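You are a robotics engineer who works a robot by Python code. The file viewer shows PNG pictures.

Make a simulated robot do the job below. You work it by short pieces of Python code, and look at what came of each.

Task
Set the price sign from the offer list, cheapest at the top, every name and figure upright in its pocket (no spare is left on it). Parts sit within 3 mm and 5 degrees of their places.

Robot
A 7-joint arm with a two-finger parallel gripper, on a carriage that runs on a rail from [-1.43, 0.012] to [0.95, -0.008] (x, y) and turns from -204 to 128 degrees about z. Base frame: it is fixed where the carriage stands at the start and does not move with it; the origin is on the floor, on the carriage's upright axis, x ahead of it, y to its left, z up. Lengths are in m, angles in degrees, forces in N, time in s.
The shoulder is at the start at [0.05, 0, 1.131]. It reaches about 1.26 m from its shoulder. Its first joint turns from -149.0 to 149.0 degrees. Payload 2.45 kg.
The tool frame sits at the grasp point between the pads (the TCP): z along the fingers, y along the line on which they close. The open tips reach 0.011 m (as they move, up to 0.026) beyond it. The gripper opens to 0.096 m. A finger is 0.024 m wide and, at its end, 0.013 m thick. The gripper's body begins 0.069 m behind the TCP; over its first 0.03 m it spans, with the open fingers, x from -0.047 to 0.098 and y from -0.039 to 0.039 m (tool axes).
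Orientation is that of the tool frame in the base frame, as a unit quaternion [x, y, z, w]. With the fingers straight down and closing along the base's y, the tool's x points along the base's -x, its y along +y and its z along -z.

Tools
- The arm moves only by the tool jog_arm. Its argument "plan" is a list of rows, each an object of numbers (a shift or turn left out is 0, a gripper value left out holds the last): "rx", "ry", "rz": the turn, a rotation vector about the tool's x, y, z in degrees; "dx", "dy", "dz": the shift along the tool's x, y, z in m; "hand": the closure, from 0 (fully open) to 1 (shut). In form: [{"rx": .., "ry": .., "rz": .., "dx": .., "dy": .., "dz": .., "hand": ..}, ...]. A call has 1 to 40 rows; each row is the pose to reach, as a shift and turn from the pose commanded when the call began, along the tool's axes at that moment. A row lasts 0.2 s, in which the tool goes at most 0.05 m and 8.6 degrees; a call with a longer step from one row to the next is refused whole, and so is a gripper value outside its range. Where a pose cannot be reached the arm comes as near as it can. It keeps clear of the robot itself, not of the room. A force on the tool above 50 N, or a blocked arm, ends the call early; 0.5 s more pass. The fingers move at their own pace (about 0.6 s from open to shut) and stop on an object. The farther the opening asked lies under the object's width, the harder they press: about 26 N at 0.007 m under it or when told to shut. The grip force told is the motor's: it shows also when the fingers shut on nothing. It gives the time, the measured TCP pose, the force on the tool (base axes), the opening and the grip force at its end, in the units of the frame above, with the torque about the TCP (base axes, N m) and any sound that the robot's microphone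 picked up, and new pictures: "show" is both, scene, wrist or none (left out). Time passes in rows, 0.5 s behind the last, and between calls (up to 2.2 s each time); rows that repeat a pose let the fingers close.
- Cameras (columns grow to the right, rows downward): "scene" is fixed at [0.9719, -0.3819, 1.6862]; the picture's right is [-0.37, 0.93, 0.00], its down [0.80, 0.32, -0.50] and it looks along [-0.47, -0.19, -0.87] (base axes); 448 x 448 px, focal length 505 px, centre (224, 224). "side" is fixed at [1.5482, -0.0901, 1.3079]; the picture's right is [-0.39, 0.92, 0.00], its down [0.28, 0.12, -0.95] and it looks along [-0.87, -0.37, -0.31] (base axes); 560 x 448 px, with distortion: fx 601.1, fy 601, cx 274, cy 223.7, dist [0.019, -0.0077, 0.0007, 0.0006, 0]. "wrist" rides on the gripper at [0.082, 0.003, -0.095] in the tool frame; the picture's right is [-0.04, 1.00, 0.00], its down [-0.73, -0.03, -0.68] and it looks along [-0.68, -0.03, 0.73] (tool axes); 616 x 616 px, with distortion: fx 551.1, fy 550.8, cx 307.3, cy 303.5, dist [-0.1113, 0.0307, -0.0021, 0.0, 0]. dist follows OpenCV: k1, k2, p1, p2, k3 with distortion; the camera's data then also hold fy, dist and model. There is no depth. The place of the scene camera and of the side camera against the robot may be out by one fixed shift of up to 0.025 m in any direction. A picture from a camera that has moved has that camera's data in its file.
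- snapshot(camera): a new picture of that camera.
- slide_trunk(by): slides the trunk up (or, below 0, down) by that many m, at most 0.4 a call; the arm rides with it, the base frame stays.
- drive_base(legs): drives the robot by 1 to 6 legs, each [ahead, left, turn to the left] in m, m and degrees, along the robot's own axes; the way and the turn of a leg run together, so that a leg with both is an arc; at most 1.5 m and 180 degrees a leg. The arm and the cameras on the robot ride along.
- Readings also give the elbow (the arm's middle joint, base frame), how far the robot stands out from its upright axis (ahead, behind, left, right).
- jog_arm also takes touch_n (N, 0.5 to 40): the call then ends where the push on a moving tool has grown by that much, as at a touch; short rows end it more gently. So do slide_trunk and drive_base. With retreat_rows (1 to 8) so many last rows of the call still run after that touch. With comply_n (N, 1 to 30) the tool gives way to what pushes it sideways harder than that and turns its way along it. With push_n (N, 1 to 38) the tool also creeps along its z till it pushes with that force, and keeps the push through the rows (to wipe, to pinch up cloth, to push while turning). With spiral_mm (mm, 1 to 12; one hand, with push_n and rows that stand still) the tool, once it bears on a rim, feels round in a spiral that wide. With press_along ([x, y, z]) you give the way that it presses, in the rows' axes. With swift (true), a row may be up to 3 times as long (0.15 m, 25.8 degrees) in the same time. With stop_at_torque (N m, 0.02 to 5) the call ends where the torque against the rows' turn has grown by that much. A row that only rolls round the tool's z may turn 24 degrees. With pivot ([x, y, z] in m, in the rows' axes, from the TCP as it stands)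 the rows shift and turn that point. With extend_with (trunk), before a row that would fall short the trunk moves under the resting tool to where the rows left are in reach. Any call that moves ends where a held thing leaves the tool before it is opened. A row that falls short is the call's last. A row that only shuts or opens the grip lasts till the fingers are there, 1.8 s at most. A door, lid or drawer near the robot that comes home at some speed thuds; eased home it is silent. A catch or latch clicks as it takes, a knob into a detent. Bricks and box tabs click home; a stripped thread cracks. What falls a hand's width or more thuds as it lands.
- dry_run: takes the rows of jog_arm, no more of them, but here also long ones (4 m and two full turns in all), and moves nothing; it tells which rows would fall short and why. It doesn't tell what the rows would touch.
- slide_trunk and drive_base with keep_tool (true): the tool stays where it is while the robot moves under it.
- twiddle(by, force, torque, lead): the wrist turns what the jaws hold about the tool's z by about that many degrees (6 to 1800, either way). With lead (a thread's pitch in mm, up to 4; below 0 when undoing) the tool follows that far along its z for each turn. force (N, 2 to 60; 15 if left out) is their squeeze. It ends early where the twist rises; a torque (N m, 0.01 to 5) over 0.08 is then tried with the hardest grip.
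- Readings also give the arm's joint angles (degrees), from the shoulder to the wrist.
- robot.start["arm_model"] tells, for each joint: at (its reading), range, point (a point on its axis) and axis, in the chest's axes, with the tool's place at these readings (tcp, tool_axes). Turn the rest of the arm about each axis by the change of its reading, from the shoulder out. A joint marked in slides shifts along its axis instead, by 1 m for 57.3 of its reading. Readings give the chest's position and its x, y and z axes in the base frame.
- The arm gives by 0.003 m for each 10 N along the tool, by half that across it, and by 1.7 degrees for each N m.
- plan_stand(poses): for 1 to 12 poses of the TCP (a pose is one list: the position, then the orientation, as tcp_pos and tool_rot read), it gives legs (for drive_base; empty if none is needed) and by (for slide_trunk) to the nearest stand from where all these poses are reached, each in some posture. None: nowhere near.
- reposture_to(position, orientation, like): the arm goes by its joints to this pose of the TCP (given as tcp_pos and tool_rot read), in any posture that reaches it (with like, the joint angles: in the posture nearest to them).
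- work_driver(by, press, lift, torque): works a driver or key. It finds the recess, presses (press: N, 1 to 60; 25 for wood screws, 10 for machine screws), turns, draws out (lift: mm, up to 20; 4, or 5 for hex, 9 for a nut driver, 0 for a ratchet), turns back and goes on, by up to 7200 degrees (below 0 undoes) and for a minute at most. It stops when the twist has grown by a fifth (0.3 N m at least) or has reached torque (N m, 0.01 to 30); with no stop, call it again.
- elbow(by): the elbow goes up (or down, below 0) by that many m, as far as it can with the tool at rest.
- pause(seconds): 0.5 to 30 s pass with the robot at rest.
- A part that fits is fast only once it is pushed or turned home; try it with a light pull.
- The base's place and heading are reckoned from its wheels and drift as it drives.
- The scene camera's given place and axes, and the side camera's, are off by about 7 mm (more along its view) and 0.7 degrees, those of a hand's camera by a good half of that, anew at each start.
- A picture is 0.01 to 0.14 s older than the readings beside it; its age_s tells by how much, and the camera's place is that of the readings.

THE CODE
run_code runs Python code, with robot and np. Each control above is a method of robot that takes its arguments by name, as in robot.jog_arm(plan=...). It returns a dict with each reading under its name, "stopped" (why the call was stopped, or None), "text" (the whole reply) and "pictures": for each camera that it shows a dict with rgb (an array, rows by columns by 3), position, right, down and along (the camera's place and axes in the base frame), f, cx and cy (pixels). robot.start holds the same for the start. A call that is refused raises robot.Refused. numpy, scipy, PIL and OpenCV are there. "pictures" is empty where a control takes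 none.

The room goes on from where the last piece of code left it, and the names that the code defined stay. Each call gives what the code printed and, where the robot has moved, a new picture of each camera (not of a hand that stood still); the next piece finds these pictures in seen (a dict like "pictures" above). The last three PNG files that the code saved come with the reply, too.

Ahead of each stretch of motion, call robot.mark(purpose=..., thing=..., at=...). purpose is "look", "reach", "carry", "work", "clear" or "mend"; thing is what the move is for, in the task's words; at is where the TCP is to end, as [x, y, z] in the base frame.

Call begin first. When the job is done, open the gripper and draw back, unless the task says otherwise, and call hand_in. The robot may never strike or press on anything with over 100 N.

Request:
begin()

```text
The code runs in /workdir/runs/start0.
time: 0.0
tcp_pos: [0.8377, -0.3629, 1.1734]
tool_rot: [0.0, 1.0, 0.0, 0.0]
wrist_force: [-0.2, -0.4, -0.3]
wrist_torque: [0.03, -0.01, 0.03]
opening: 0.0964
gripper_force: 0.1
joint angles: [24.8, 106.6, 12.8, 12.8, 0.0, -106.6, -24.8]
elbow: [0.7526, -0.3256, 1.3606]
trunk travel left (down, up): [-0.636, 0.074]
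robot x, y, heading: [0.0011, -0.0003, 0.2]
stands out: [1.161, 1.641, 0.261, 0.433]
chest position: [-0.0006, 0.0013, 1.1308]
chest axes: [[1.0, 0.0, 0.0], [0.0, 1.0, 0.0], [0.0, 0.0, 1.0]]
at 0 s; pictures: scene, wrist, side
```

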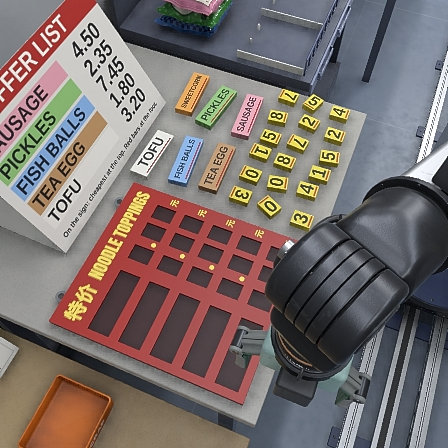

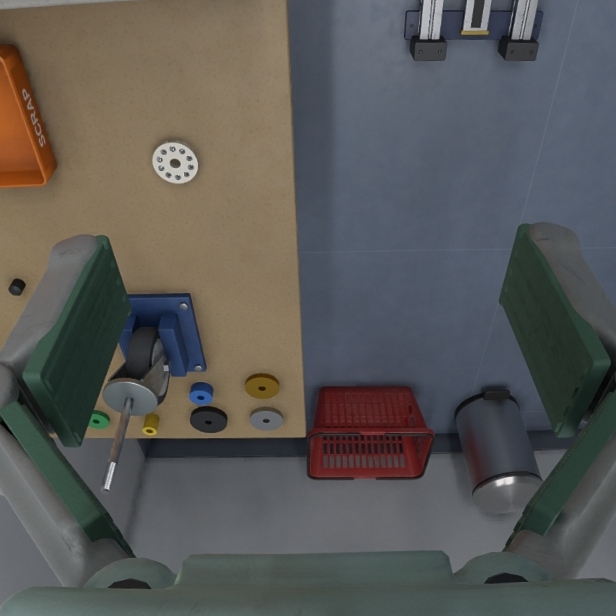

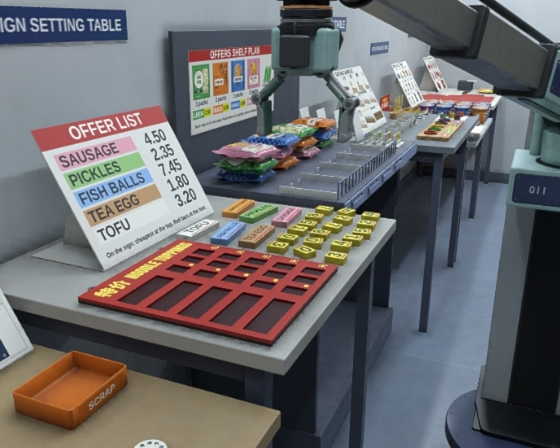

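```python
from PIL import Image
import cv2, os
print(robot.start.keys())
for k,v in robot.start.items():
    if k!='pictures': print(k, v)
for c,p in robot.start['pictures'].items():
    print(c,{k:(v if k!='rgb' else v.shape) for k,v in p.items()})
def save(a,name,box=None,s=3):
    if box: a=a[box[1]:box[3],box[0]:box[2]]
    im=Image.fromarray(np.asarray(a,dtype=np.uint8)); im=im.resize((int(im.width*s),int(im.height*s)),Image.LANCZOS); im.save(name)
P=robot.start['pictures']
save(P['scene']['rgb'],'a.png',(120,60,370,250),5)
save(P['side']['rgb'],'b.png',(20,90,400,360),3)
save(P['scene']['rgb'],'c.png',None,2.5)
```

```text
dict_keys(['stopped', 'text', 'time', 'tcp_pos', 'tool_rot', 'wrist_force', 'wrist_torque', 'opening', 'gripper_force', 'joint angles', 'elbow', 'trunk travel left (down, up)', 'robot x, y, heading', 'stands out', 'chest position', 'chest axes', 'pictures', 'arm_model'])
stopped None
text time: 0.0
tcp_pos: [0.8377, -0.3629, 1.1734]
tool_rot: [0.0, 1.0, 0.0, 0.0]
wrist_force: [-0.2, -0.4, -0.3]
wrist_torque: [0.03, -0.01, 0.03]
opening: 0.0964
gripper_force: 0.1
joint angles: [24.8, 106.6, 12.8, 12.8, 0.0, -106.6, -24.8]
elbow: [0.7526, -0.3256, 1.3606]
trunk travel left (down, up): [-0.636, 0.074]
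robot x, y, heading: [0.0011, -0.0003, 0.2]
stands out: [1.161, 1.641, 0.261, 0.433]
chest position: [-0.0006, 0.0013, 1.1308]
chest axes: [[1.0, 0.0, 0.0], [0.0, 1.0, 0.0], [0.0, 0.0, 1.0]]
time 0.0
tcp_pos [0.8377, -0.3629, 1.1734]
tool_rot [0.0, 1.0, 0.0, 0.0]
wrist_force [-0.2, -0.4, -0.3]
wrist_torque [0.03, -0.01, 0.03]
opening 0.0964
gripper_force 0.1
joint angles [24.8, 106.6, 12.8, 12.8, 0.0, -106.6, -24.8]
elbow [0.7526, -0.3256, 1.3606]
trunk travel left (down, up) [-0.636, 0.074]
robot x, y, heading [0.0011, -0.0003, 0.2]
stands out [1.161, 1.641, 0.261, 0.433]
chest position [-0.0006, 0.0013, 1.1308]
chest axes [[1.0, 0.0, 0.0], [0.0, 1.0, 0.0], [0.0, 0.0, 1.0]]
arm_model {'at': [24.75, 106.62, 12.76, 12.76, -0.01, -106.62, -24.75], 'range': [[-147.0, 147.0], [38.0, 138.0], [0.0, 17.0], [0.0, 17.0], [-164.0, 164.0], [-115.0, 115.0], [-172.0, 172.0]], 'point': [[0.05, 0.0, -0.13], [0.05, 0.0, 0.0], [0.5397, -0.2258, 0.1609], [0.7509, -0.3232, 0.2304], [0.7509, -0.3232, 0.2304], [0.8379, -0.3633, 0.2589], [0.8379, -0.3633, 0.1939]], 'axis': [[0.0, 0.0, -1.0], [-0.4187, -0.9081, 0.0], [0.8702, -0.4012, 0.286], [0.8702, -0.4012, 0.286], [0.8702, -0.4012, 0.286], [-0.4187, -0.9081, 0.0001], [-0.0001, -0.0001, -1.0]], 'slides': [False, False, True, True, False, False, False], 'tcp': [0.8379, -0.3633, 0.0423], 'tool_axes': [[-1.0, 0.0, 0.0001], [0.0, 1.0, -0.0001], [-0.0001, -0.0001, -1.0]]}
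scene {'position': array([ 0.9719, -0.3819,  1.6862]), 'right': array([-0.3696,  0.9292,  0.    ]), 'down': array([ 0.8039,  0.3198, -0.5015]), 'along': array([-0.466 , -0.1854, -0.8651]), 'f': 505.1, 'cx': 224.0, 'cy': 224.0, 'age_s': 0.108, 'rgb': (448, 448, 3)}
wrist {'position': array([ 0.7545, -0.3603,  1.2698]), 'right': array([ 3.910e-02,  9.992e-01, -2.000e-04]), 'down': array([ 0.7329, -0.0286,  0.6797]), 'along': array([ 0.6792, -0.0267, -0.7335]), 'f': 551.1, 'cx': 307.3, 'cy': 303.5, 'fy': 550.8, 'dist': array([-0.1113,  0.0307, -0.0021,  0.    ,  0.    ]), 'model': 'radial', 'age_s': 0.099, 'rgb': (616, 616, 3)}
side {'position': array([ 1.5482, -0.0901,  1.3079]), 'right': array([-0.3926,  0.9197,  0.    ]), 'down': array([ 0.2846,  0.1215, -0.9509]), 'along': array([-0.8746, -0.3733, -0.3094]), 'f': 601.1, 'cx': 274.0, 'cy': 223.7, 'fy': 601.0, 'dist': array([ 0.019 , -0.0077,  0.0007,  0.0006,  0.    ]), 'model': 'radial', 'age_s': 0.098, 'rgb': (448, 560, 3)}
at 0 s; pictures: a.png, b.png, c.png
```

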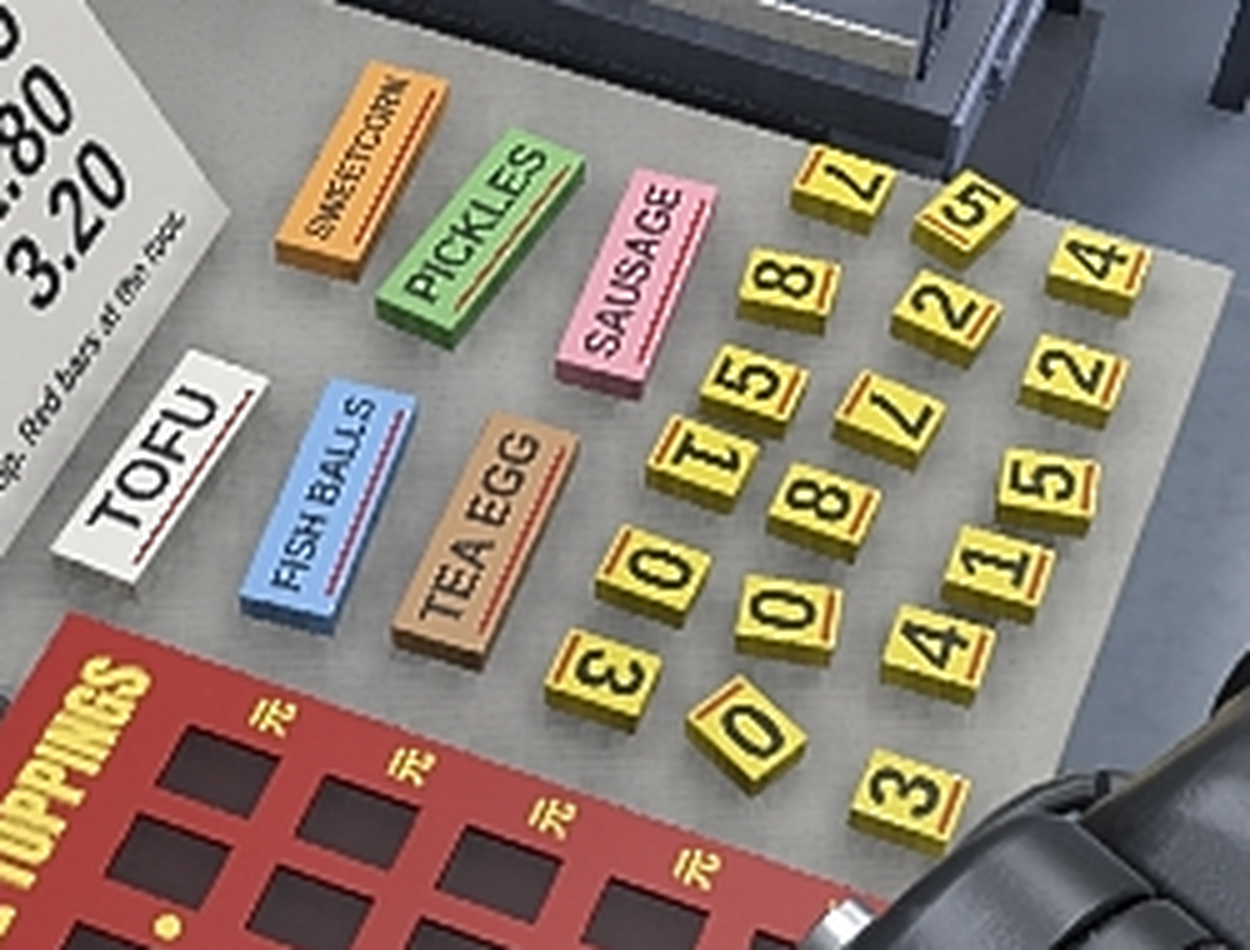

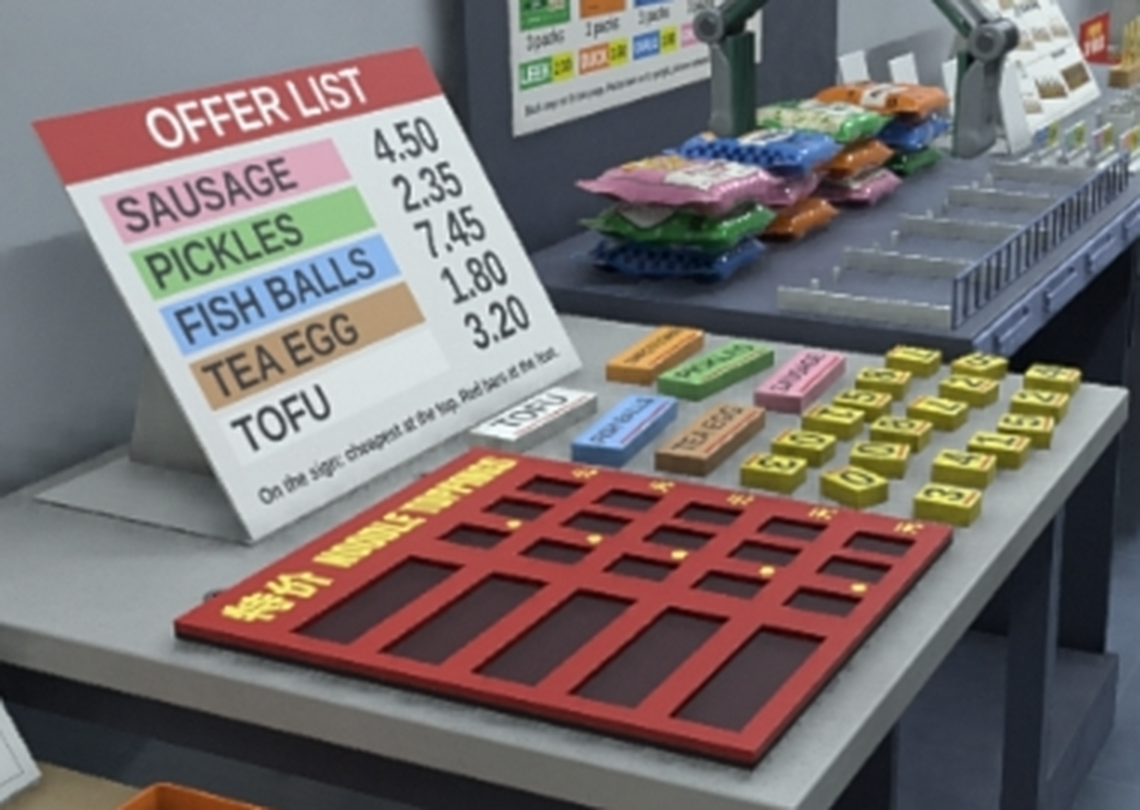

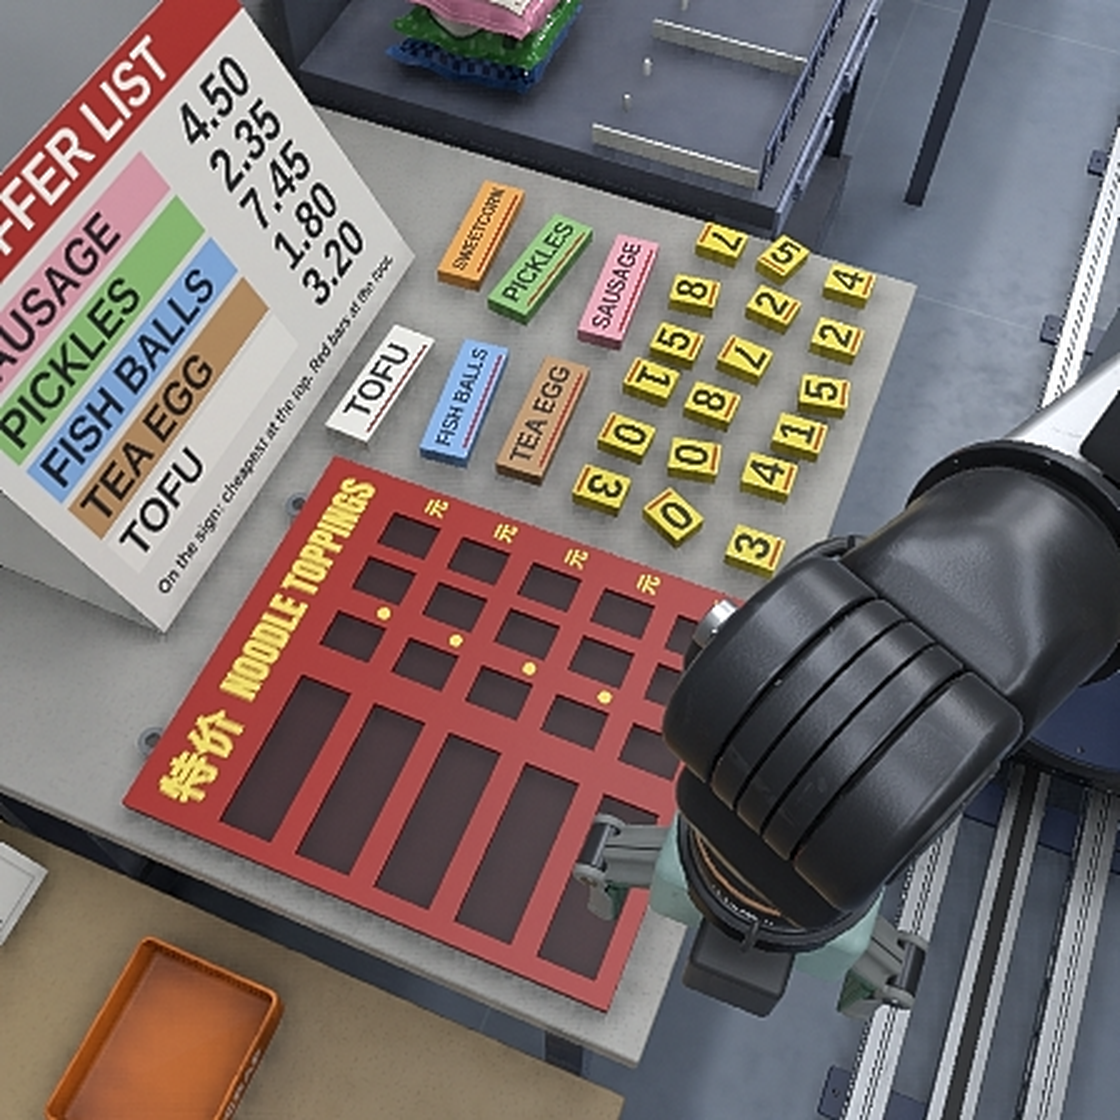

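```python
from scipy.spatial.transform import Rotation as Rot
def Kd(p):
    K=np.array([[p['f'],0,p['cx']],[0,p.get('fy',p['f']),p['cy']],[0,0,1.]]); d=np.array(p.get('dist',np.zeros(5)),float); return K,d
def Rc(p):
    M=np.array([p['right'],p['down'],p['along']],float).T
    u,s,vt=np.linalg.svd(M); return u@vt
def ray(p,uv):
    K,d=Kd(p); uv=np.asarray(uv,float).reshape(-1,1,2)
    n=cv2.undistortPointsIter(uv,K,d,None,None,(3,50,1e-9)).reshape(-1,2)
    v=np.c_[n,np.ones(len(n))]@Rc(p).T
    return v/np.linalg.norm(v,axis=1)[:,None]
def onz(p,uv,z):
    v=ray(p,uv); o=np.array(p['position']); return o+v*((z-o[2])/v[:,2])[:,None]
def proj(p,X):
    K,d=Kd(p); Xc=(np.asarray(X,float).reshape(-1,3)-p['position'])@Rc(p)
    x=Xc[:,0]/Xc[:,2]; y=Xc[:,1]/Xc[:,2]; r2=x*x+y*y
    k=1+d[0]*r2+d[1]*r2**2+d[4]*r2**3
    xd=x*k+2*d[2]*x*y+d[3]*(r2+2*x*x); yd=y*k+d[2]*(r2+2*y*y)+2*d[3]*x*y
    return np.c_[K[0,0]*xd+K[0,2],K[1,1]*yd+K[1,2]]
def tri(obs):
    A=np.zeros((3,3));b=np.zeros(3);L=[]
    for p,uv in obs:
        v=ray(p,uv)[0];M=np.eye(3)-np.outer(v,v);A+=M;b+=M@p['position'];L.append((M,p['position']))
    X=np.linalg.solve(A,b);return X,[np.linalg.norm(M@(X-o)) for M,o in L]
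np.set_printoptions(precision=4,suppress=True,linewidth=160)
S0,D0=P['scene'],P['side']
for a,b in [((334,458),(477,447)),((123,803),(176,622)),((608,1008),(755,752)),((914,287),(1128,388)),((414,257),(581,368)),((164,632),(250,541)),((384,613),(514,524)),((604,697),(767,571)),((753,548),(946,495)),((850,280),(1051,372))]:
    print(tri([(S0,np.array(a)/2.5-.5),(D0,np.array(b)/3+[20,90]-.5)]))
```

```text
(array([ 0.5178, -0.7512,  0.882 ]), [np.float64(0.0002735267277154815), np.float64(0.0002735267277152456)])
(array([ 0.8173, -0.7621,  0.8722]), [np.float64(0.002135431627720084), np.float64(0.002135431627719993)])
(array([ 0.8172, -0.4094,  0.8659]), [np.float64(0.0024834086484458316), np.float64(0.002483408648445784)])
(array([ 0.1639, -0.3702,  0.8686]), [np.float64(0.007141141463161071), np.float64(0.007141141463160971)])
(array([ 0.3005, -0.7859,  0.8756]), [np.float64(0.00018524923590968552), np.float64(0.00018524923590971907)])
(array([ 0.6944, -0.8063,  0.8678]), [np.float64(0.0034893850683359335), np.float64(0.0034893850683357878)])
(array([ 0.6236, -0.6584,  0.8769]), [np.float64(6.626571204586566e-05), np.float64(6.626571204568994e-05)])
(array([ 0.6241, -0.4852,  0.8737]), [np.float64(0.0026790169256824263), np.float64(0.0026790169256826514)])
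(array([ 0.4712, -0.4227,  0.8779]), [np.float64(0.004379462051867712), np.float64(0.0043794620518677095)])
(array([ 0.1928, -0.4244,  0.8843]), [np.float64(0.0049518523578138745), np.float64(0.0049518523578137704)])
at 0 s; pictures: none, as the robot has not moved
```

```python
def topview(p,z,x0,x1,y0,y1,res=0.0005):
    # picture as the sign is read: right = -x, down = +y
    xs=np.arange(x1,x0,-res); ys=np.arange(y0,y1,res)
    X,Y=np.meshgrid(xs,ys); W=np.c_[X.ravel(),Y.ravel(),np.full(X.size,z)]
    uv=proj(p,W).astype(np.float32)
    Xc=(W-p['position'])@Rc(p)
    bad=(Xc[:,2]<0.01)|(np.hypot(Xc[:,0],Xc[:,1])>1.1*Xc[:,2]); uv[bad]=-10
    return cv2.remap(np.ascontiguousarray(p['rgb']),uv[:,0].reshape(X.shape),uv[:,1].reshape(X.shape),cv2.INTER_CUBIC)
def grid(im,x0,x1,y0,y1,res,step=0.05):
    im=im.copy()
    for x in np.arange(np.ceil(x0/step)*step,x1,step):
        c=int(round((x1-x)/res)); cv2.line(im,(c,0),(c,12),(0,255,255),1); cv2.putText(im,'%.2f'%x,(c-15,25),0,0.4,(0,0,255),1)
    for y in np.arange(np.ceil(y0/step)*step,y1,step):
        r=int(round((y-y0)/res)); cv2.line(im,(0,r),(12,r),(0,255,255),1); cv2.putText(im,'%.2f'%y,(14,r+4),0,0.4,(0,0,255),1)
    return im
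save(grid(topview(S0,0.875,0.48,0.86,-0.8,-0.36,0.0004),0.48,0.86,-0.8,-0.36,0.0004),'a.png',s=1)
save(grid(topview(S0,0.881,0.13,0.53,-0.8,-0.36,0.0004),0.13,0.53,-0.8,-0.36,0.0004),'b.png',s=1)
```

```text
at 0 s; pictures: a.png, b.png
```

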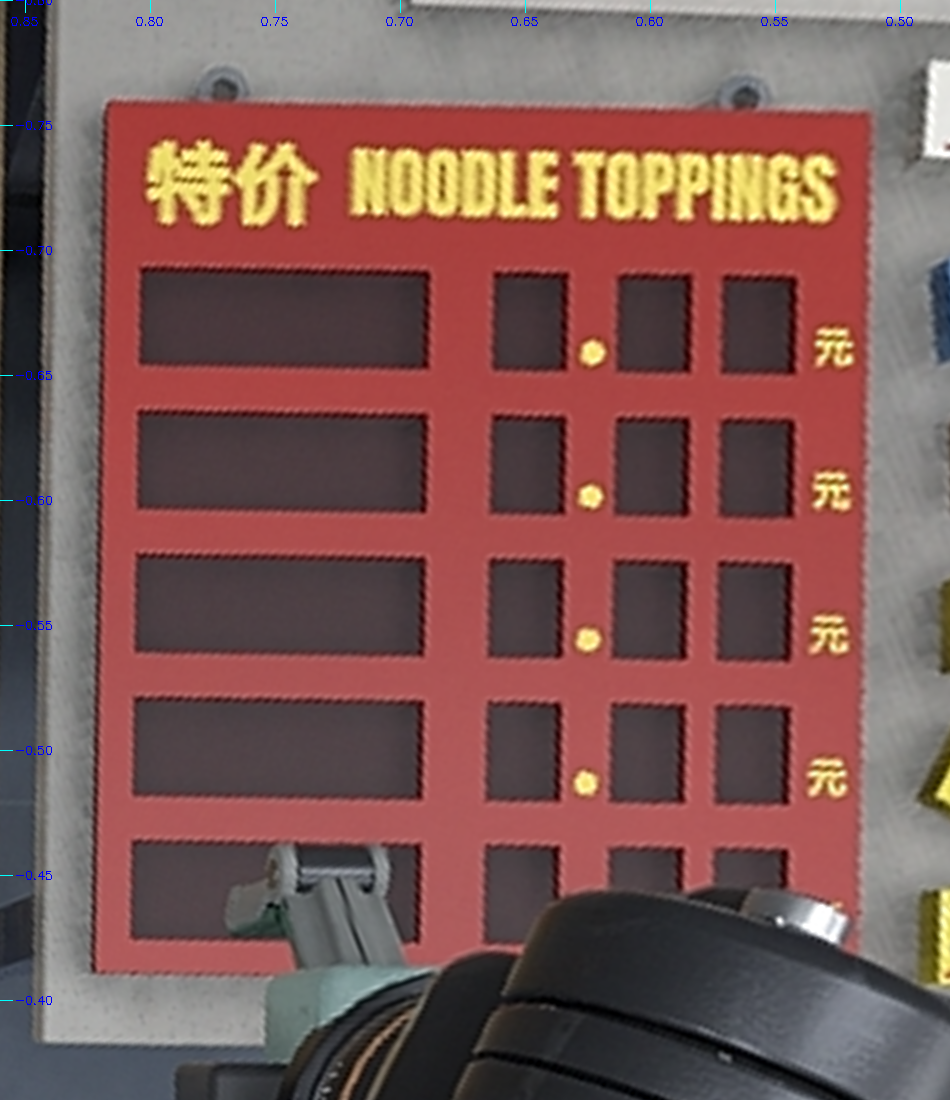

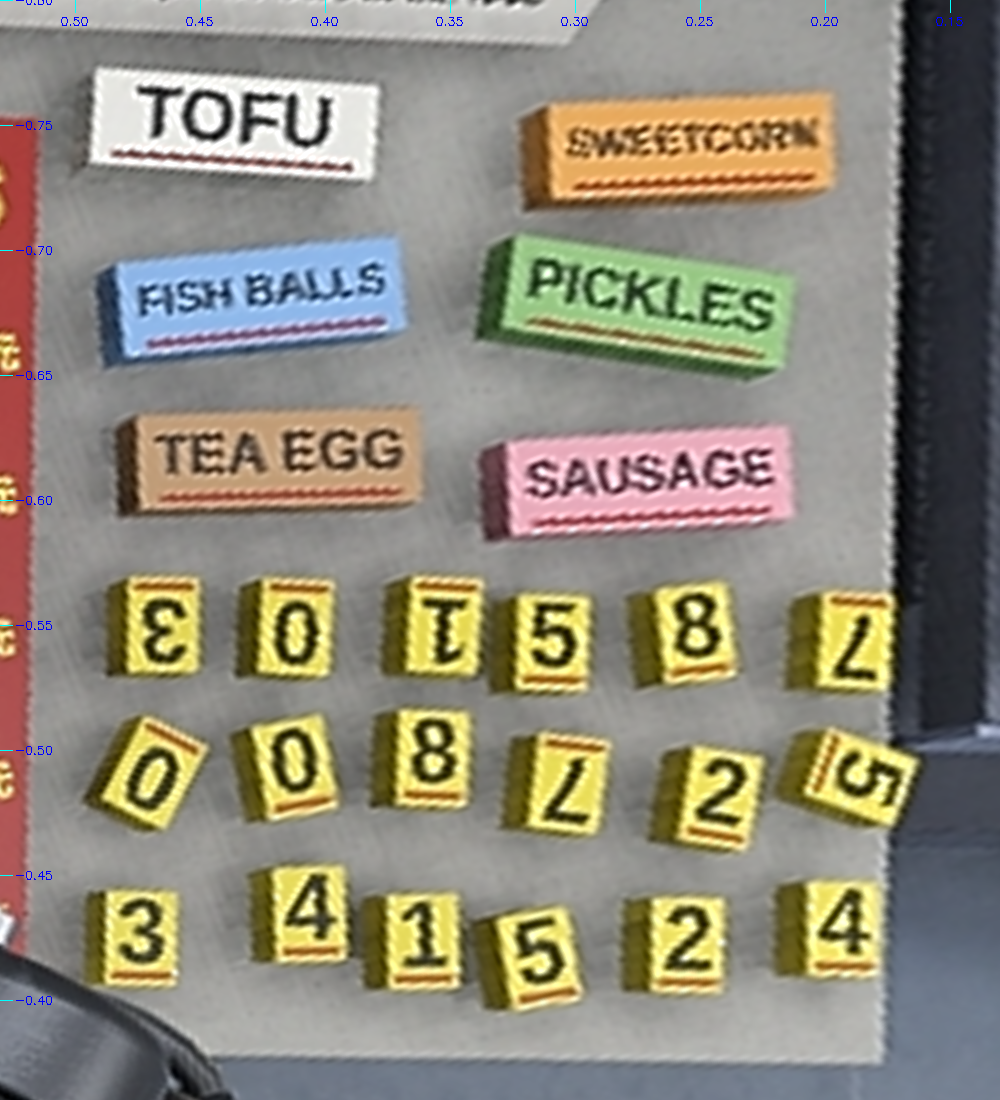

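```python
R0=Rot.from_quat([0,1,0,0])
def Rt(psi): return Rot.from_euler('z',psi,degrees=True)*R0
def pose(x,y,z,psi): return [x,y,z]+list(Rt(psi).as_quat())
ps=[pose(0.19,-0.42,0.89,0),pose(0.19,-0.42,0.94,0),pose(0.19,-0.42,0.92,-180),pose(0.75,-0.68,0.89,0),pose(0.75,-0.68,0.95,0),pose(0.18,-0.49,0.89,-108),pose(0.43,-0.75,0.89,0),pose(0.75,-0.44,0.89,-180)]
print(robot.plan_stand(poses=ps))
save(P['side']['rgb'],'a.png',(230,0,390,160),6)
```

```text
{'stopped': None, 'text': 'legs: [[0.3687, -0.0031, 0.0]]\nby: 0.0', 'legs': [[0.3687, -0.0031, 0.0]], 'by': 0.0, 'pictures': {}}
at 0 s; pictures: scene, wrist, side, a.png
```

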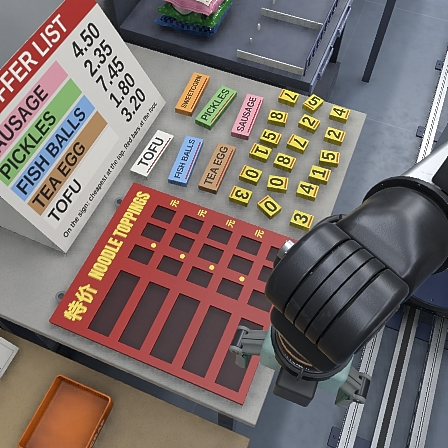

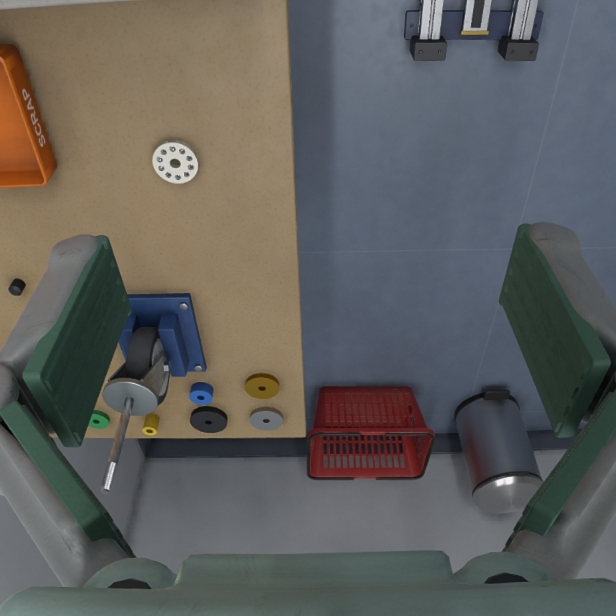

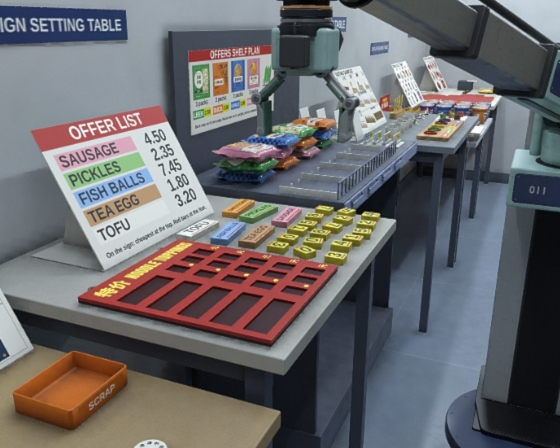

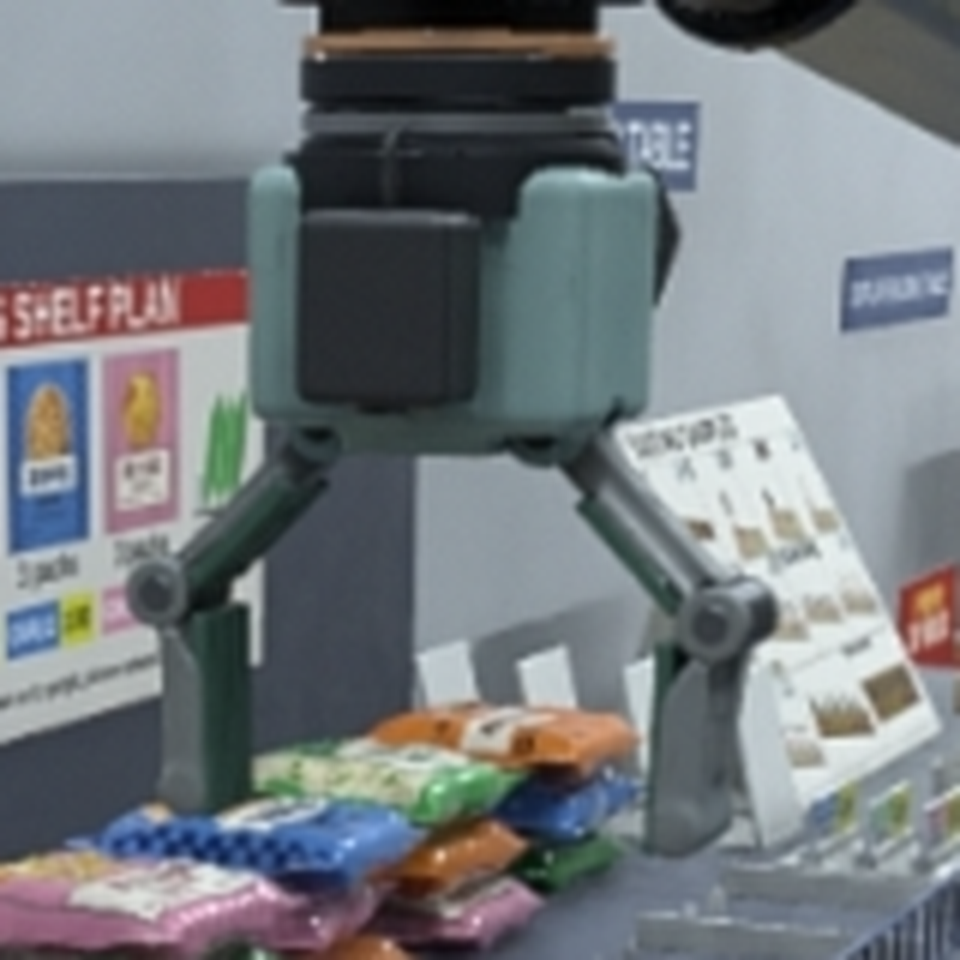

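```python
cmd={'p':np.array(robot.start['tcp_pos'],float),'R':R0,'hand':0.0}
def row(p,R,hand=None):
    d=cmd['R'].inv().apply(np.array(p)-cmd['p']); r=(cmd['R'].inv()*R).as_rotvec(degrees=True)
    o=dict(dx=float(d[0]),dy=float(d[1]),dz=float(d[2]),rx=float(r[0]),ry=float(r[1]),rz=float(r[2]))
    if hand is not None:o['hand']=float(hand)
    return o
for sh in (0,0.06,0.08):
  for q in [(0.19,-0.42,0.89,0),(0.19,-0.42,0.92,0),(0.75,-0.68,0.89,0),(0.75,-0.68,0.95,0),(0.18,-0.49,0.89,-108)]:
    r=robot.dry_run(plan=[row((q[0]+sh,q[1],q[2]),Rt(q[3]))]); print(sh,q,r['text'])
```

```text
0 (0.19, -0.42, 0.89, 0) would fall short: row 1 (row 1: joint 3, 4 at its end (1 is at the shoulder); short by 0.079 m and 0.0 degrees; the last pose is in reach with the trunk moved by -0.2 m; with extend_with the robot looks for a place from which the rows are in reach)
0 (0.19, -0.42, 0.92, 0) would fall short: row 1 (row 1: joint 3, 4 at its end (1 is at the shoulder); short by 0.076 m and 0.0 degrees; the last pose is in reach with the trunk moved by -0.15 m; with extend_with the robot looks for a place from which the rows are in reach)
0 (0.75, -0.68, 0.89, 0) every row is in reach
0 (0.75, -0.68, 0.95, 0) every row is in reach
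0 (0.18, -0.49, 0.89, -108) every row is in reach
0.06 (0.19, -0.42, 0.89, 0) every row is in reach
0.06 (0.19, -0.42, 0.92, 0) every row is in reach
0.06 (0.75, -0.68, 0.89, 0) every row is in reach
0.06 (0.75, -0.68, 0.95, 0) every row is in reach
0.06 (0.18, -0.49, 0.89, -108) every row is in reach
0.08 (0.19, -0.42, 0.89, 0) every row is in reach
0.08 (0.19, -0.42, 0.92, 0) every row is in reach
0.08 (0.75, -0.68, 0.89, 0) every row is in reach
0.08 (0.75, -0.68, 0.95, 0) every row is in reach
0.08 (0.18, -0.49, 0.89, -108) every row is in reach
at 0 s; pictures: scene, wrist, side
```

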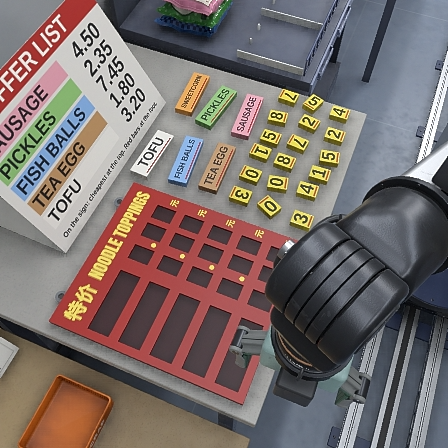

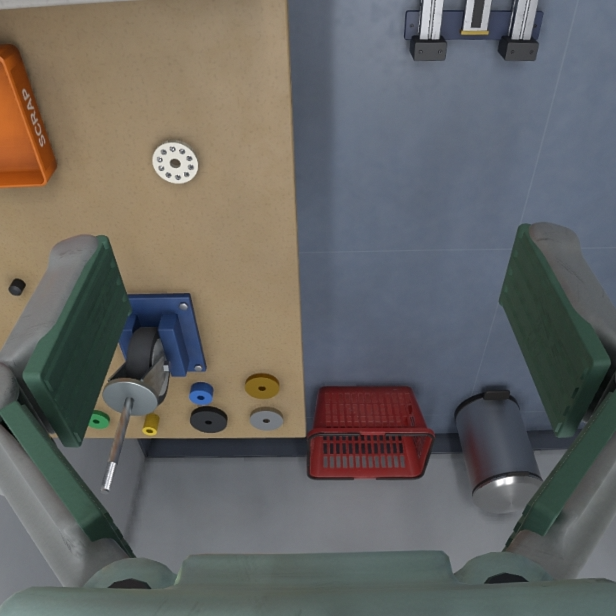

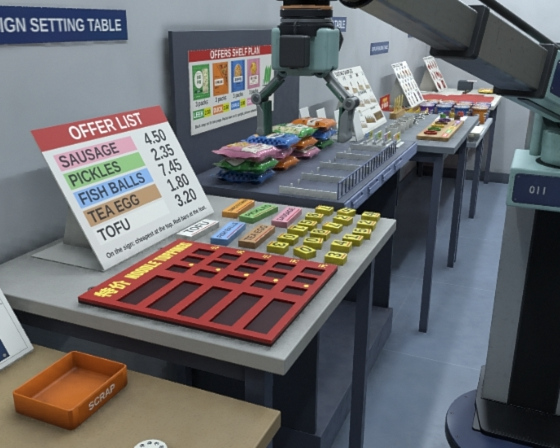

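```python
robot.mark(purpose='reach',thing='TEA EGG name plate',at=[0.418,-0.617,0.895])
r=robot.drive_base(legs=[[-0.075,0,0]]); print(r['text'])
cmd={'p':np.array(r['tcp_pos'],float),'R':Rot.from_quat(r['tool_rot']),'hand':0.0,'psi':0.0}
LOG=[]
def yaw_of(R): return (R*R0.inv()).as_euler('zyx',degrees=True)
def run_rows(pts,show='wrist',tag='',**kw):
    rows=[row(p,Rt(ps),h) for p,ps,h in pts]
    r=robot.jog_arm(plan=rows,show=show,**kw)
    if r['stopped']:
        cmd['p']=np.array(r['tcp_pos'],float); cmd['R']=Rot.from_quat(r['tool_rot'])
        y=yaw_of(cmd['R'])[0]; cmd['psi']=y+360*round((pts[-1][1]-y)/360)
    else:
        cmd['p']=np.array(pts[-1][0],float); cmd['R']=Rt(pts[-1][1]); cmd['psi']=pts[-1][1]
    cmd['hand']=pts[-1][2]
    r['tag']=tag; LOG.append(r)
    print(len(LOG)-1,tag,'t',r['time'],'stop',r['stopped'],'tcp',r['tcp_pos'],'err mm',np.round((np.array(r['tcp_pos'])-pts[-1][0])*1e3,1),'ypr',np.round(yaw_of(Rot.from_quat(r['tool_rot'])),2),'F',r['wrist_force'],'open',r['opening'],'gf',r['gripper_force'])
    return r
def path(way,psi=None,hand=None,step=0.04,astep=8.0,nmin=2,rot_win=(0,1),hand_win=(0,1),corner=0.02):
    """smooth rows through way points (corners rounded), eased at both ends"""
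    psi=cmd['psi'] if psi is None else psi; hand=cmd['hand'] if hand is None else hand
    W=[cmd['p']]+[np.array(w,float) for w in way]; pts=[W[0]]
    for i in range(1,len(W)-1):
        a,b,c=W[i-1],W[i],W[i+1]; la,lc=np.linalg.norm(b-a),np.linalg.norm(c-b)
        p0=b+(a-b)/la*min(corner,la*0.5); p2=b+(c-b)/lc*min(corner*2,lc*0.5)
        for t in np.linspace(0,1,12): pts.append((1-t)**2*p0+2*t*(1-t)*b+t*t*p2)
    pts.append(W[-1]); pts=np.array(pts)
    s=np.r_[0,np.cumsum(np.linalg.norm(np.diff(pts,axis=0),axis=1)+1e-9)]
    for n in range(nmin,41):
        t=np.arange(n+1)/n; u=t*t*(3-2*t)
        Pp=np.array([np.interp(u*s[-1],s,pts[:,k]) for k in range(3)]).T
        a=cmd['psi']+(psi-cmd['psi'])*np.clip((t-rot_win[0])/(rot_win[1]-rot_win[0]),0,1)
        h=cmd['hand']+(hand-cmd['hand'])*(t>hand_win[0])
        if np.linalg.norm(np.diff(Pp,axis=0),axis=1).max()<=step and np.abs(np.diff(a)).max()<=astep: break
    return [(Pp[i],a[i],h[i]) for i in range(1,n+1)]
r=run_rows(path([(0.53,-0.575,1.03)],psi=0,hand=0.48,step=0.045),tag='way1')
print(r['text'])
```

```text
time: 1.4
tcp_pos: [0.7629, -0.3623, 1.1741]
tool_rot: [0.0, 1.0, 0.0, 0.0]
wrist_force: [0.1, -0.4, -0.6]
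wrist_torque: [-0.01, -0.03, -0.02]
opening: 0.0964
gripper_force: 0.2
joint angles: [24.8, 106.6, 12.8, 12.8, 0.0, -106.6, -24.8]
elbow: [0.6748, -0.3214, 1.3611]
trunk travel left (down, up): [-0.636, 0.074]
robot x, y, heading: [-0.0731, 0.0004, -0.1]
stands out: [1.236, 1.566, 0.261, 0.433]
chest position: [-0.0747, 0.0011, 1.1308]
chest axes: [[1.0, 0.0, -0.0002], [0.0, 1.0, 0.0], [0.0002, 0.0, 1.0]]
0 way1 t 4.2 stop None tcp [0.5307, -0.5745, 1.0292] err mm [ 0.7  0.5 -0.8] ypr [ 0.  0. -0.] F [0.8, 0.1, -0.2] open 0.0494 gf 0.0
time: 4.2
tcp_pos: [0.5307, -0.5745, 1.0292]
tool_rot: [0.0, 1.0, 0.0, 0.0]
wrist_force: [0.8, 0.1, -0.2]
wrist_torque: [0.01, 0.0, -0.01]
opening: 0.0494
gripper_force: 0.0
joint angles: [46.0, 98.2, 10.0, 10.0, 0.0, -98.2, -46.0]
elbow: [0.4622, -0.5059, 1.2326]
joints allow a turn about the tool's z of: [210.0, -120.0]
trunk travel left (down, up): [-0.636, 0.074]
robot x, y, heading: [-0.0735, 0.0004, -0.1]
stands out: [1.236, 1.566, 0.261, 0.628]
chest position: [-0.0754, -0.0005, 1.1313]
chest axes: [[1.0, 0.0, 0.0], [0.0, 1.0, 0.0], [0.0, 0.0, 1.0]]
at 4 s; pictures: scene, wrist, side
```

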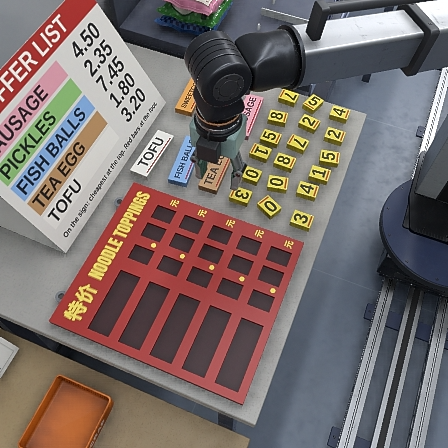

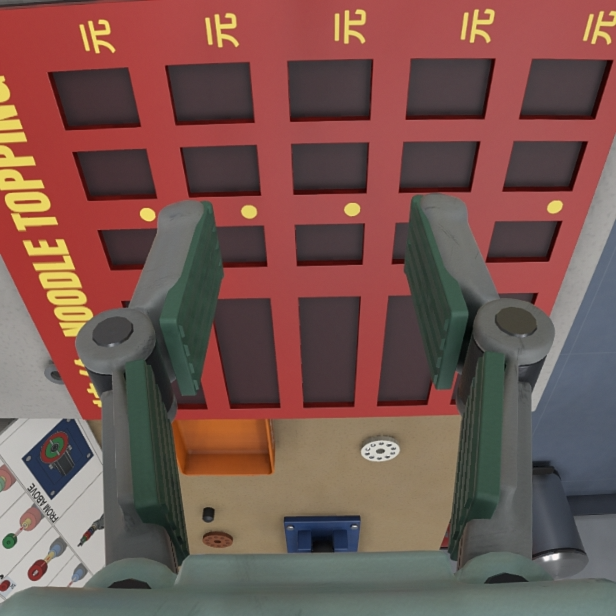

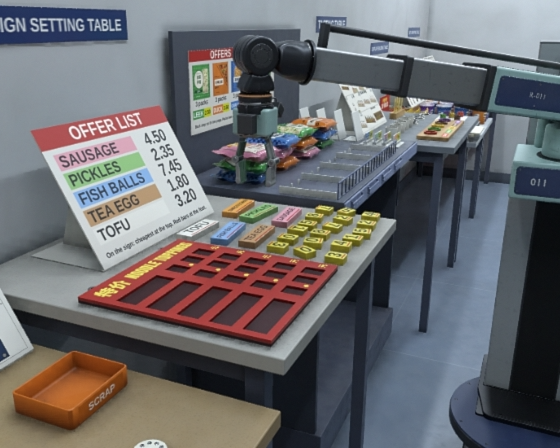

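```python
from scipy.optimize import least_squares
from scipy.ndimage import map_coordinates, gaussian_filter1d
W1=seen['wrist'];S1=seen['scene'];D1=seen['side']
print({k:v for k,v in W1.items() if k!='rgb'}); print({k:v for k,v in LOG[0]['pictures']['wrist'].items() if k!='rgb'})
for z in (0.86,0.875,0.89):
    print(z,onz(W1,[(148,214.5),(249,212),(352,209.5),(555,207)],z))
print(onz(S1,[(153,245),(182,256),(211.5,267.3),(241.5,278.7),(272.5,290.5)],0.875))
save(grid(topview(W1,0.875,0.48,0.86,-0.8,-0.36,0.0004),0.48,0.86,-0.8,-0.36,0.0004),'a.png',s=1)
save(W1['rgb'],'b.png',(130,150,490,430),3)
```

```text
{'position': array([ 0.4475, -0.5714,  1.125 ]), 'right': array([0.0422, 0.9991, 0.0016]), 'down': array([ 0.7334, -0.0321,  0.6791]), 'along': array([ 0.6786, -0.0276, -0.7341]), 'f': 551.1, 'cx': 307.3, 'cy': 303.5, 'fy': 550.8, 'dist': array([-0.1113,  0.0307, -0.0021,  0.    ,  0.    ]), 'model': 'radial', 'age_s': 0.113}
{'position': array([ 0.4475, -0.5714,  1.125 ]), 'right': array([0.0422, 0.9991, 0.0016]), 'down': array([ 0.7334, -0.0321,  0.6791]), 'along': array([ 0.6786, -0.0276, -0.7341]), 'f': 551.1, 'cx': 307.3, 'cy': 303.5, 'fy': 550.8, 'dist': array([-0.1113,  0.0307, -0.0021,  0.    ,  0.    ]), 'model': 'radial', 'age_s': 0.113}
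0.86 [[ 0.6188 -0.67    0.86  ]
 [ 0.6201 -0.6115  0.86  ]
 [ 0.621  -0.5529  0.86  ]
 [ 0.6231 -0.4355  0.86  ]]
0.875 [[ 0.6091 -0.6644  0.875 ]
 [ 0.6103 -0.6092  0.875 ]
 [ 0.6111 -0.554   0.875 ]
 [ 0.6132 -0.4431  0.875 ]]
0.89 [[ 0.5994 -0.6588  0.89  ]
 [ 0.6005 -0.607   0.89  ]
 [ 0.6013 -0.555   0.89  ]
 [ 0.6033 -0.4508  0.89  ]]
[[ 0.6234 -0.659   0.875 ]
 [ 0.6243 -0.6011  0.875 ]
 [ 0.6254 -0.5435  0.875 ]
 [ 0.6263 -0.4865  0.875 ]
 [ 0.6272 -0.429   0.875 ]]
at 4 s; pictures: a.png, b.png
```

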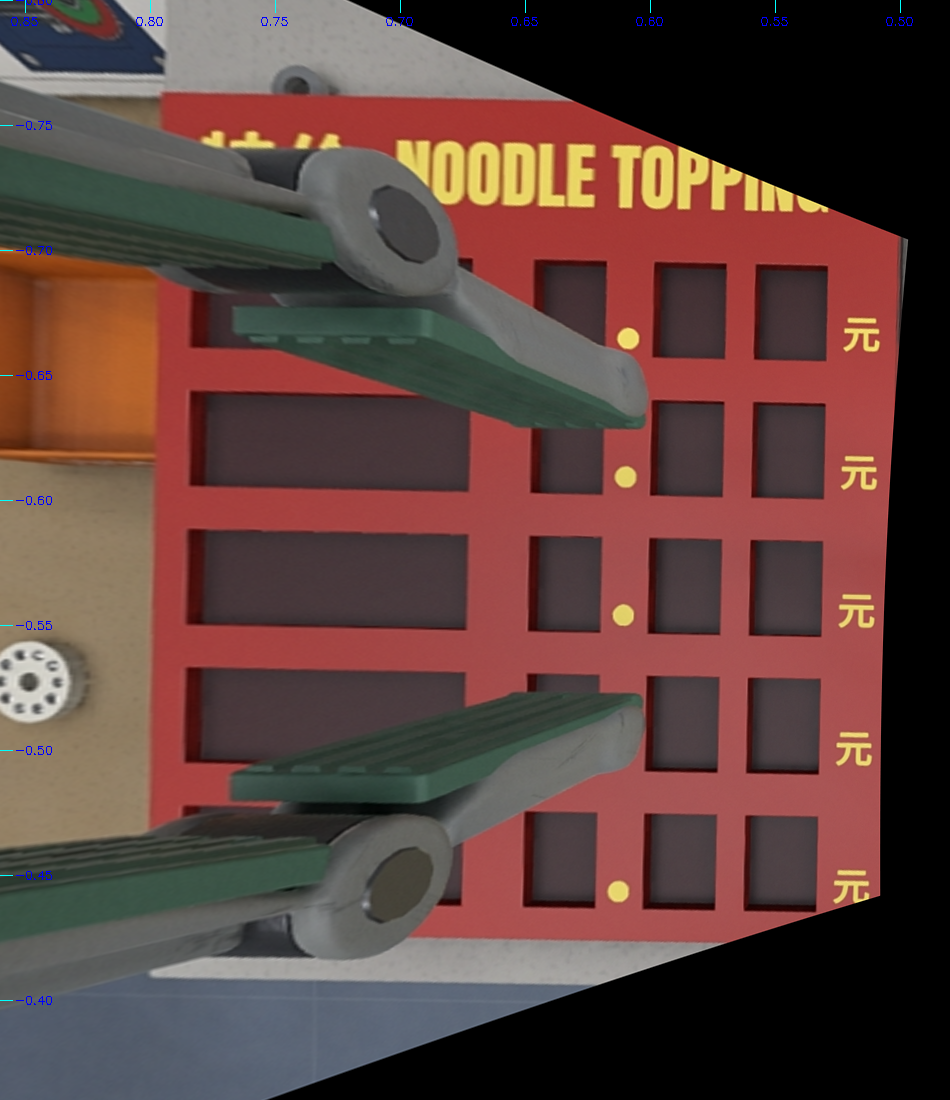

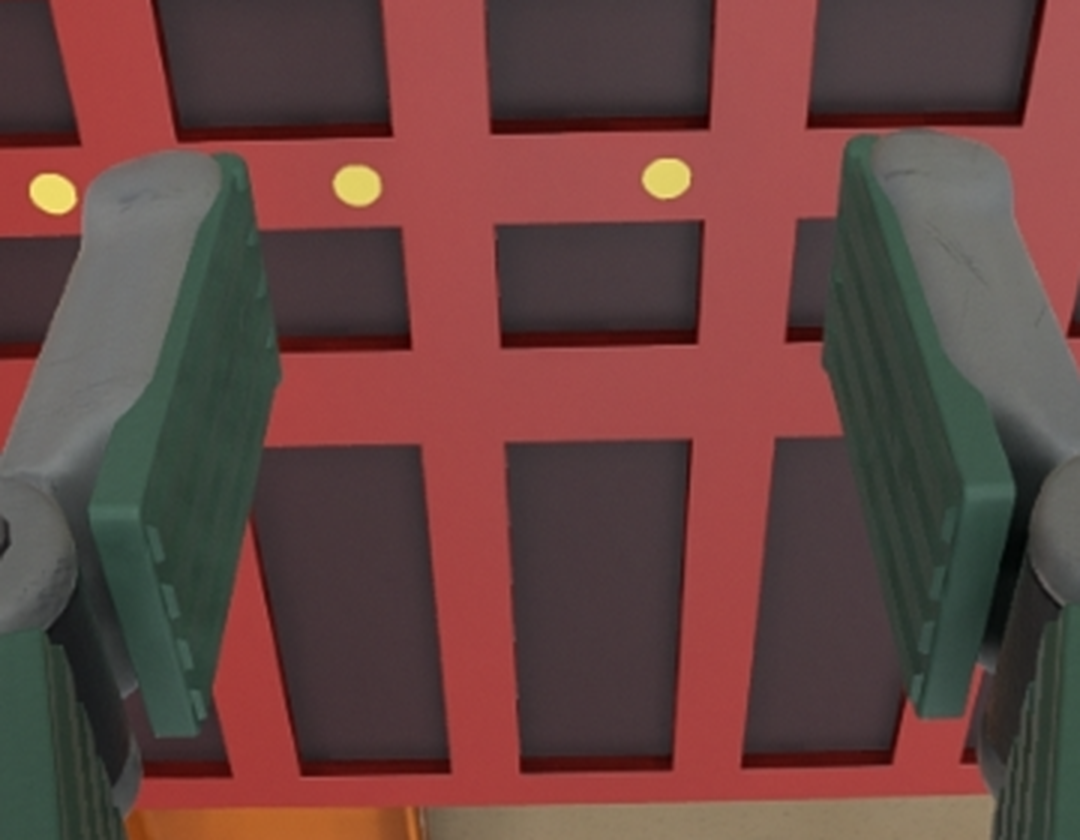

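```python
robot.mark(purpose='reach',thing='TEA EGG name plate',at=[0.412,-0.627,0.888])
r=run_rows(path([(0.412,-0.627,0.935)],psi=1.7,hand=0.48,step=0.04),tag='pre TEA')
print(r['text']); W2=r['pictures']['wrist']; print({k:v for k,v in W2.items() if k!='rgb'})
s=robot.snapshot(camera='wrist'); print(s.keys()); print({k:v for k,v in s['pictures']['wrist'].items() if k!='rgb'})
```

```text
1 pre TEA t 6.3 stop None tcp [0.413, -0.6277, 0.9357] err mm [ 1.  -0.7  0.7] ypr [ 1.83 -0.11  0.  ] F [0.4, -1.2, -0.3] open 0.0494 gf 0.1
time: 6.3
tcp_pos: [0.413, -0.6277, 0.9357]
tool_rot: [-0.016, 1.0, 0.0, 0.001]
wrist_force: [0.4, -1.2, -0.3]
wrist_torque: [0.01, -0.03, 0.02]
opening: 0.0494
gripper_force: 0.1
joint angles: [55.2, 91.6, 8.8, 8.8, 0.2, -91.6, -56.9]
elbow: [0.3541, -0.5488, 1.1484]
joints allow a turn about the tool's z of: [230.0, -110.0]
trunk travel left (down, up): [-0.636, 0.074]
robot x, y, heading: [-0.0735, 0.0004, -0.1]
stands out: [1.236, 1.566, 0.261, 0.68]
chest position: [-0.0754, -0.0005, 1.1313]
chest axes: [[1.0, 0.0, 0.0], [0.0, 1.0, 0.0], [0.0, 0.0, 1.0]]
{'position': array([ 0.3287, -0.6281,  1.0311]), 'right': array([0.0085, 1.    , 0.0039]), 'down': array([ 0.7327, -0.0088,  0.6805]), 'along': array([ 0.6805, -0.003 , -0.7328]), 'f': 551.1, 'cx': 307.3, 'cy': 303.5, 'fy': 550.8, 'dist': array([-0.1113,  0.0307, -0.0021,  0.    ,  0.    ]), 'model': 'radial', 'age_s': 0.098}
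dict_keys(['stopped', 'text', 'taken', 'pictures'])
{'position': array([ 0.3287, -0.6281,  1.0311]), 'right': array([0.0085, 1.    , 0.0039]), 'down': array([ 0.7327, -0.0088,  0.6805]), 'along': array([ 0.6805, -0.003 , -0.7328]), 'f': 551.1, 'cx': 307.3, 'cy': 303.5, 'fy': 550.8, 'dist': array([-0.1113,  0.0307, -0.0021,  0.    ,  0.    ]), 'model': 'radial', 'age_s': 0.098}
at 6 s; pictures: scene, wrist, side
```

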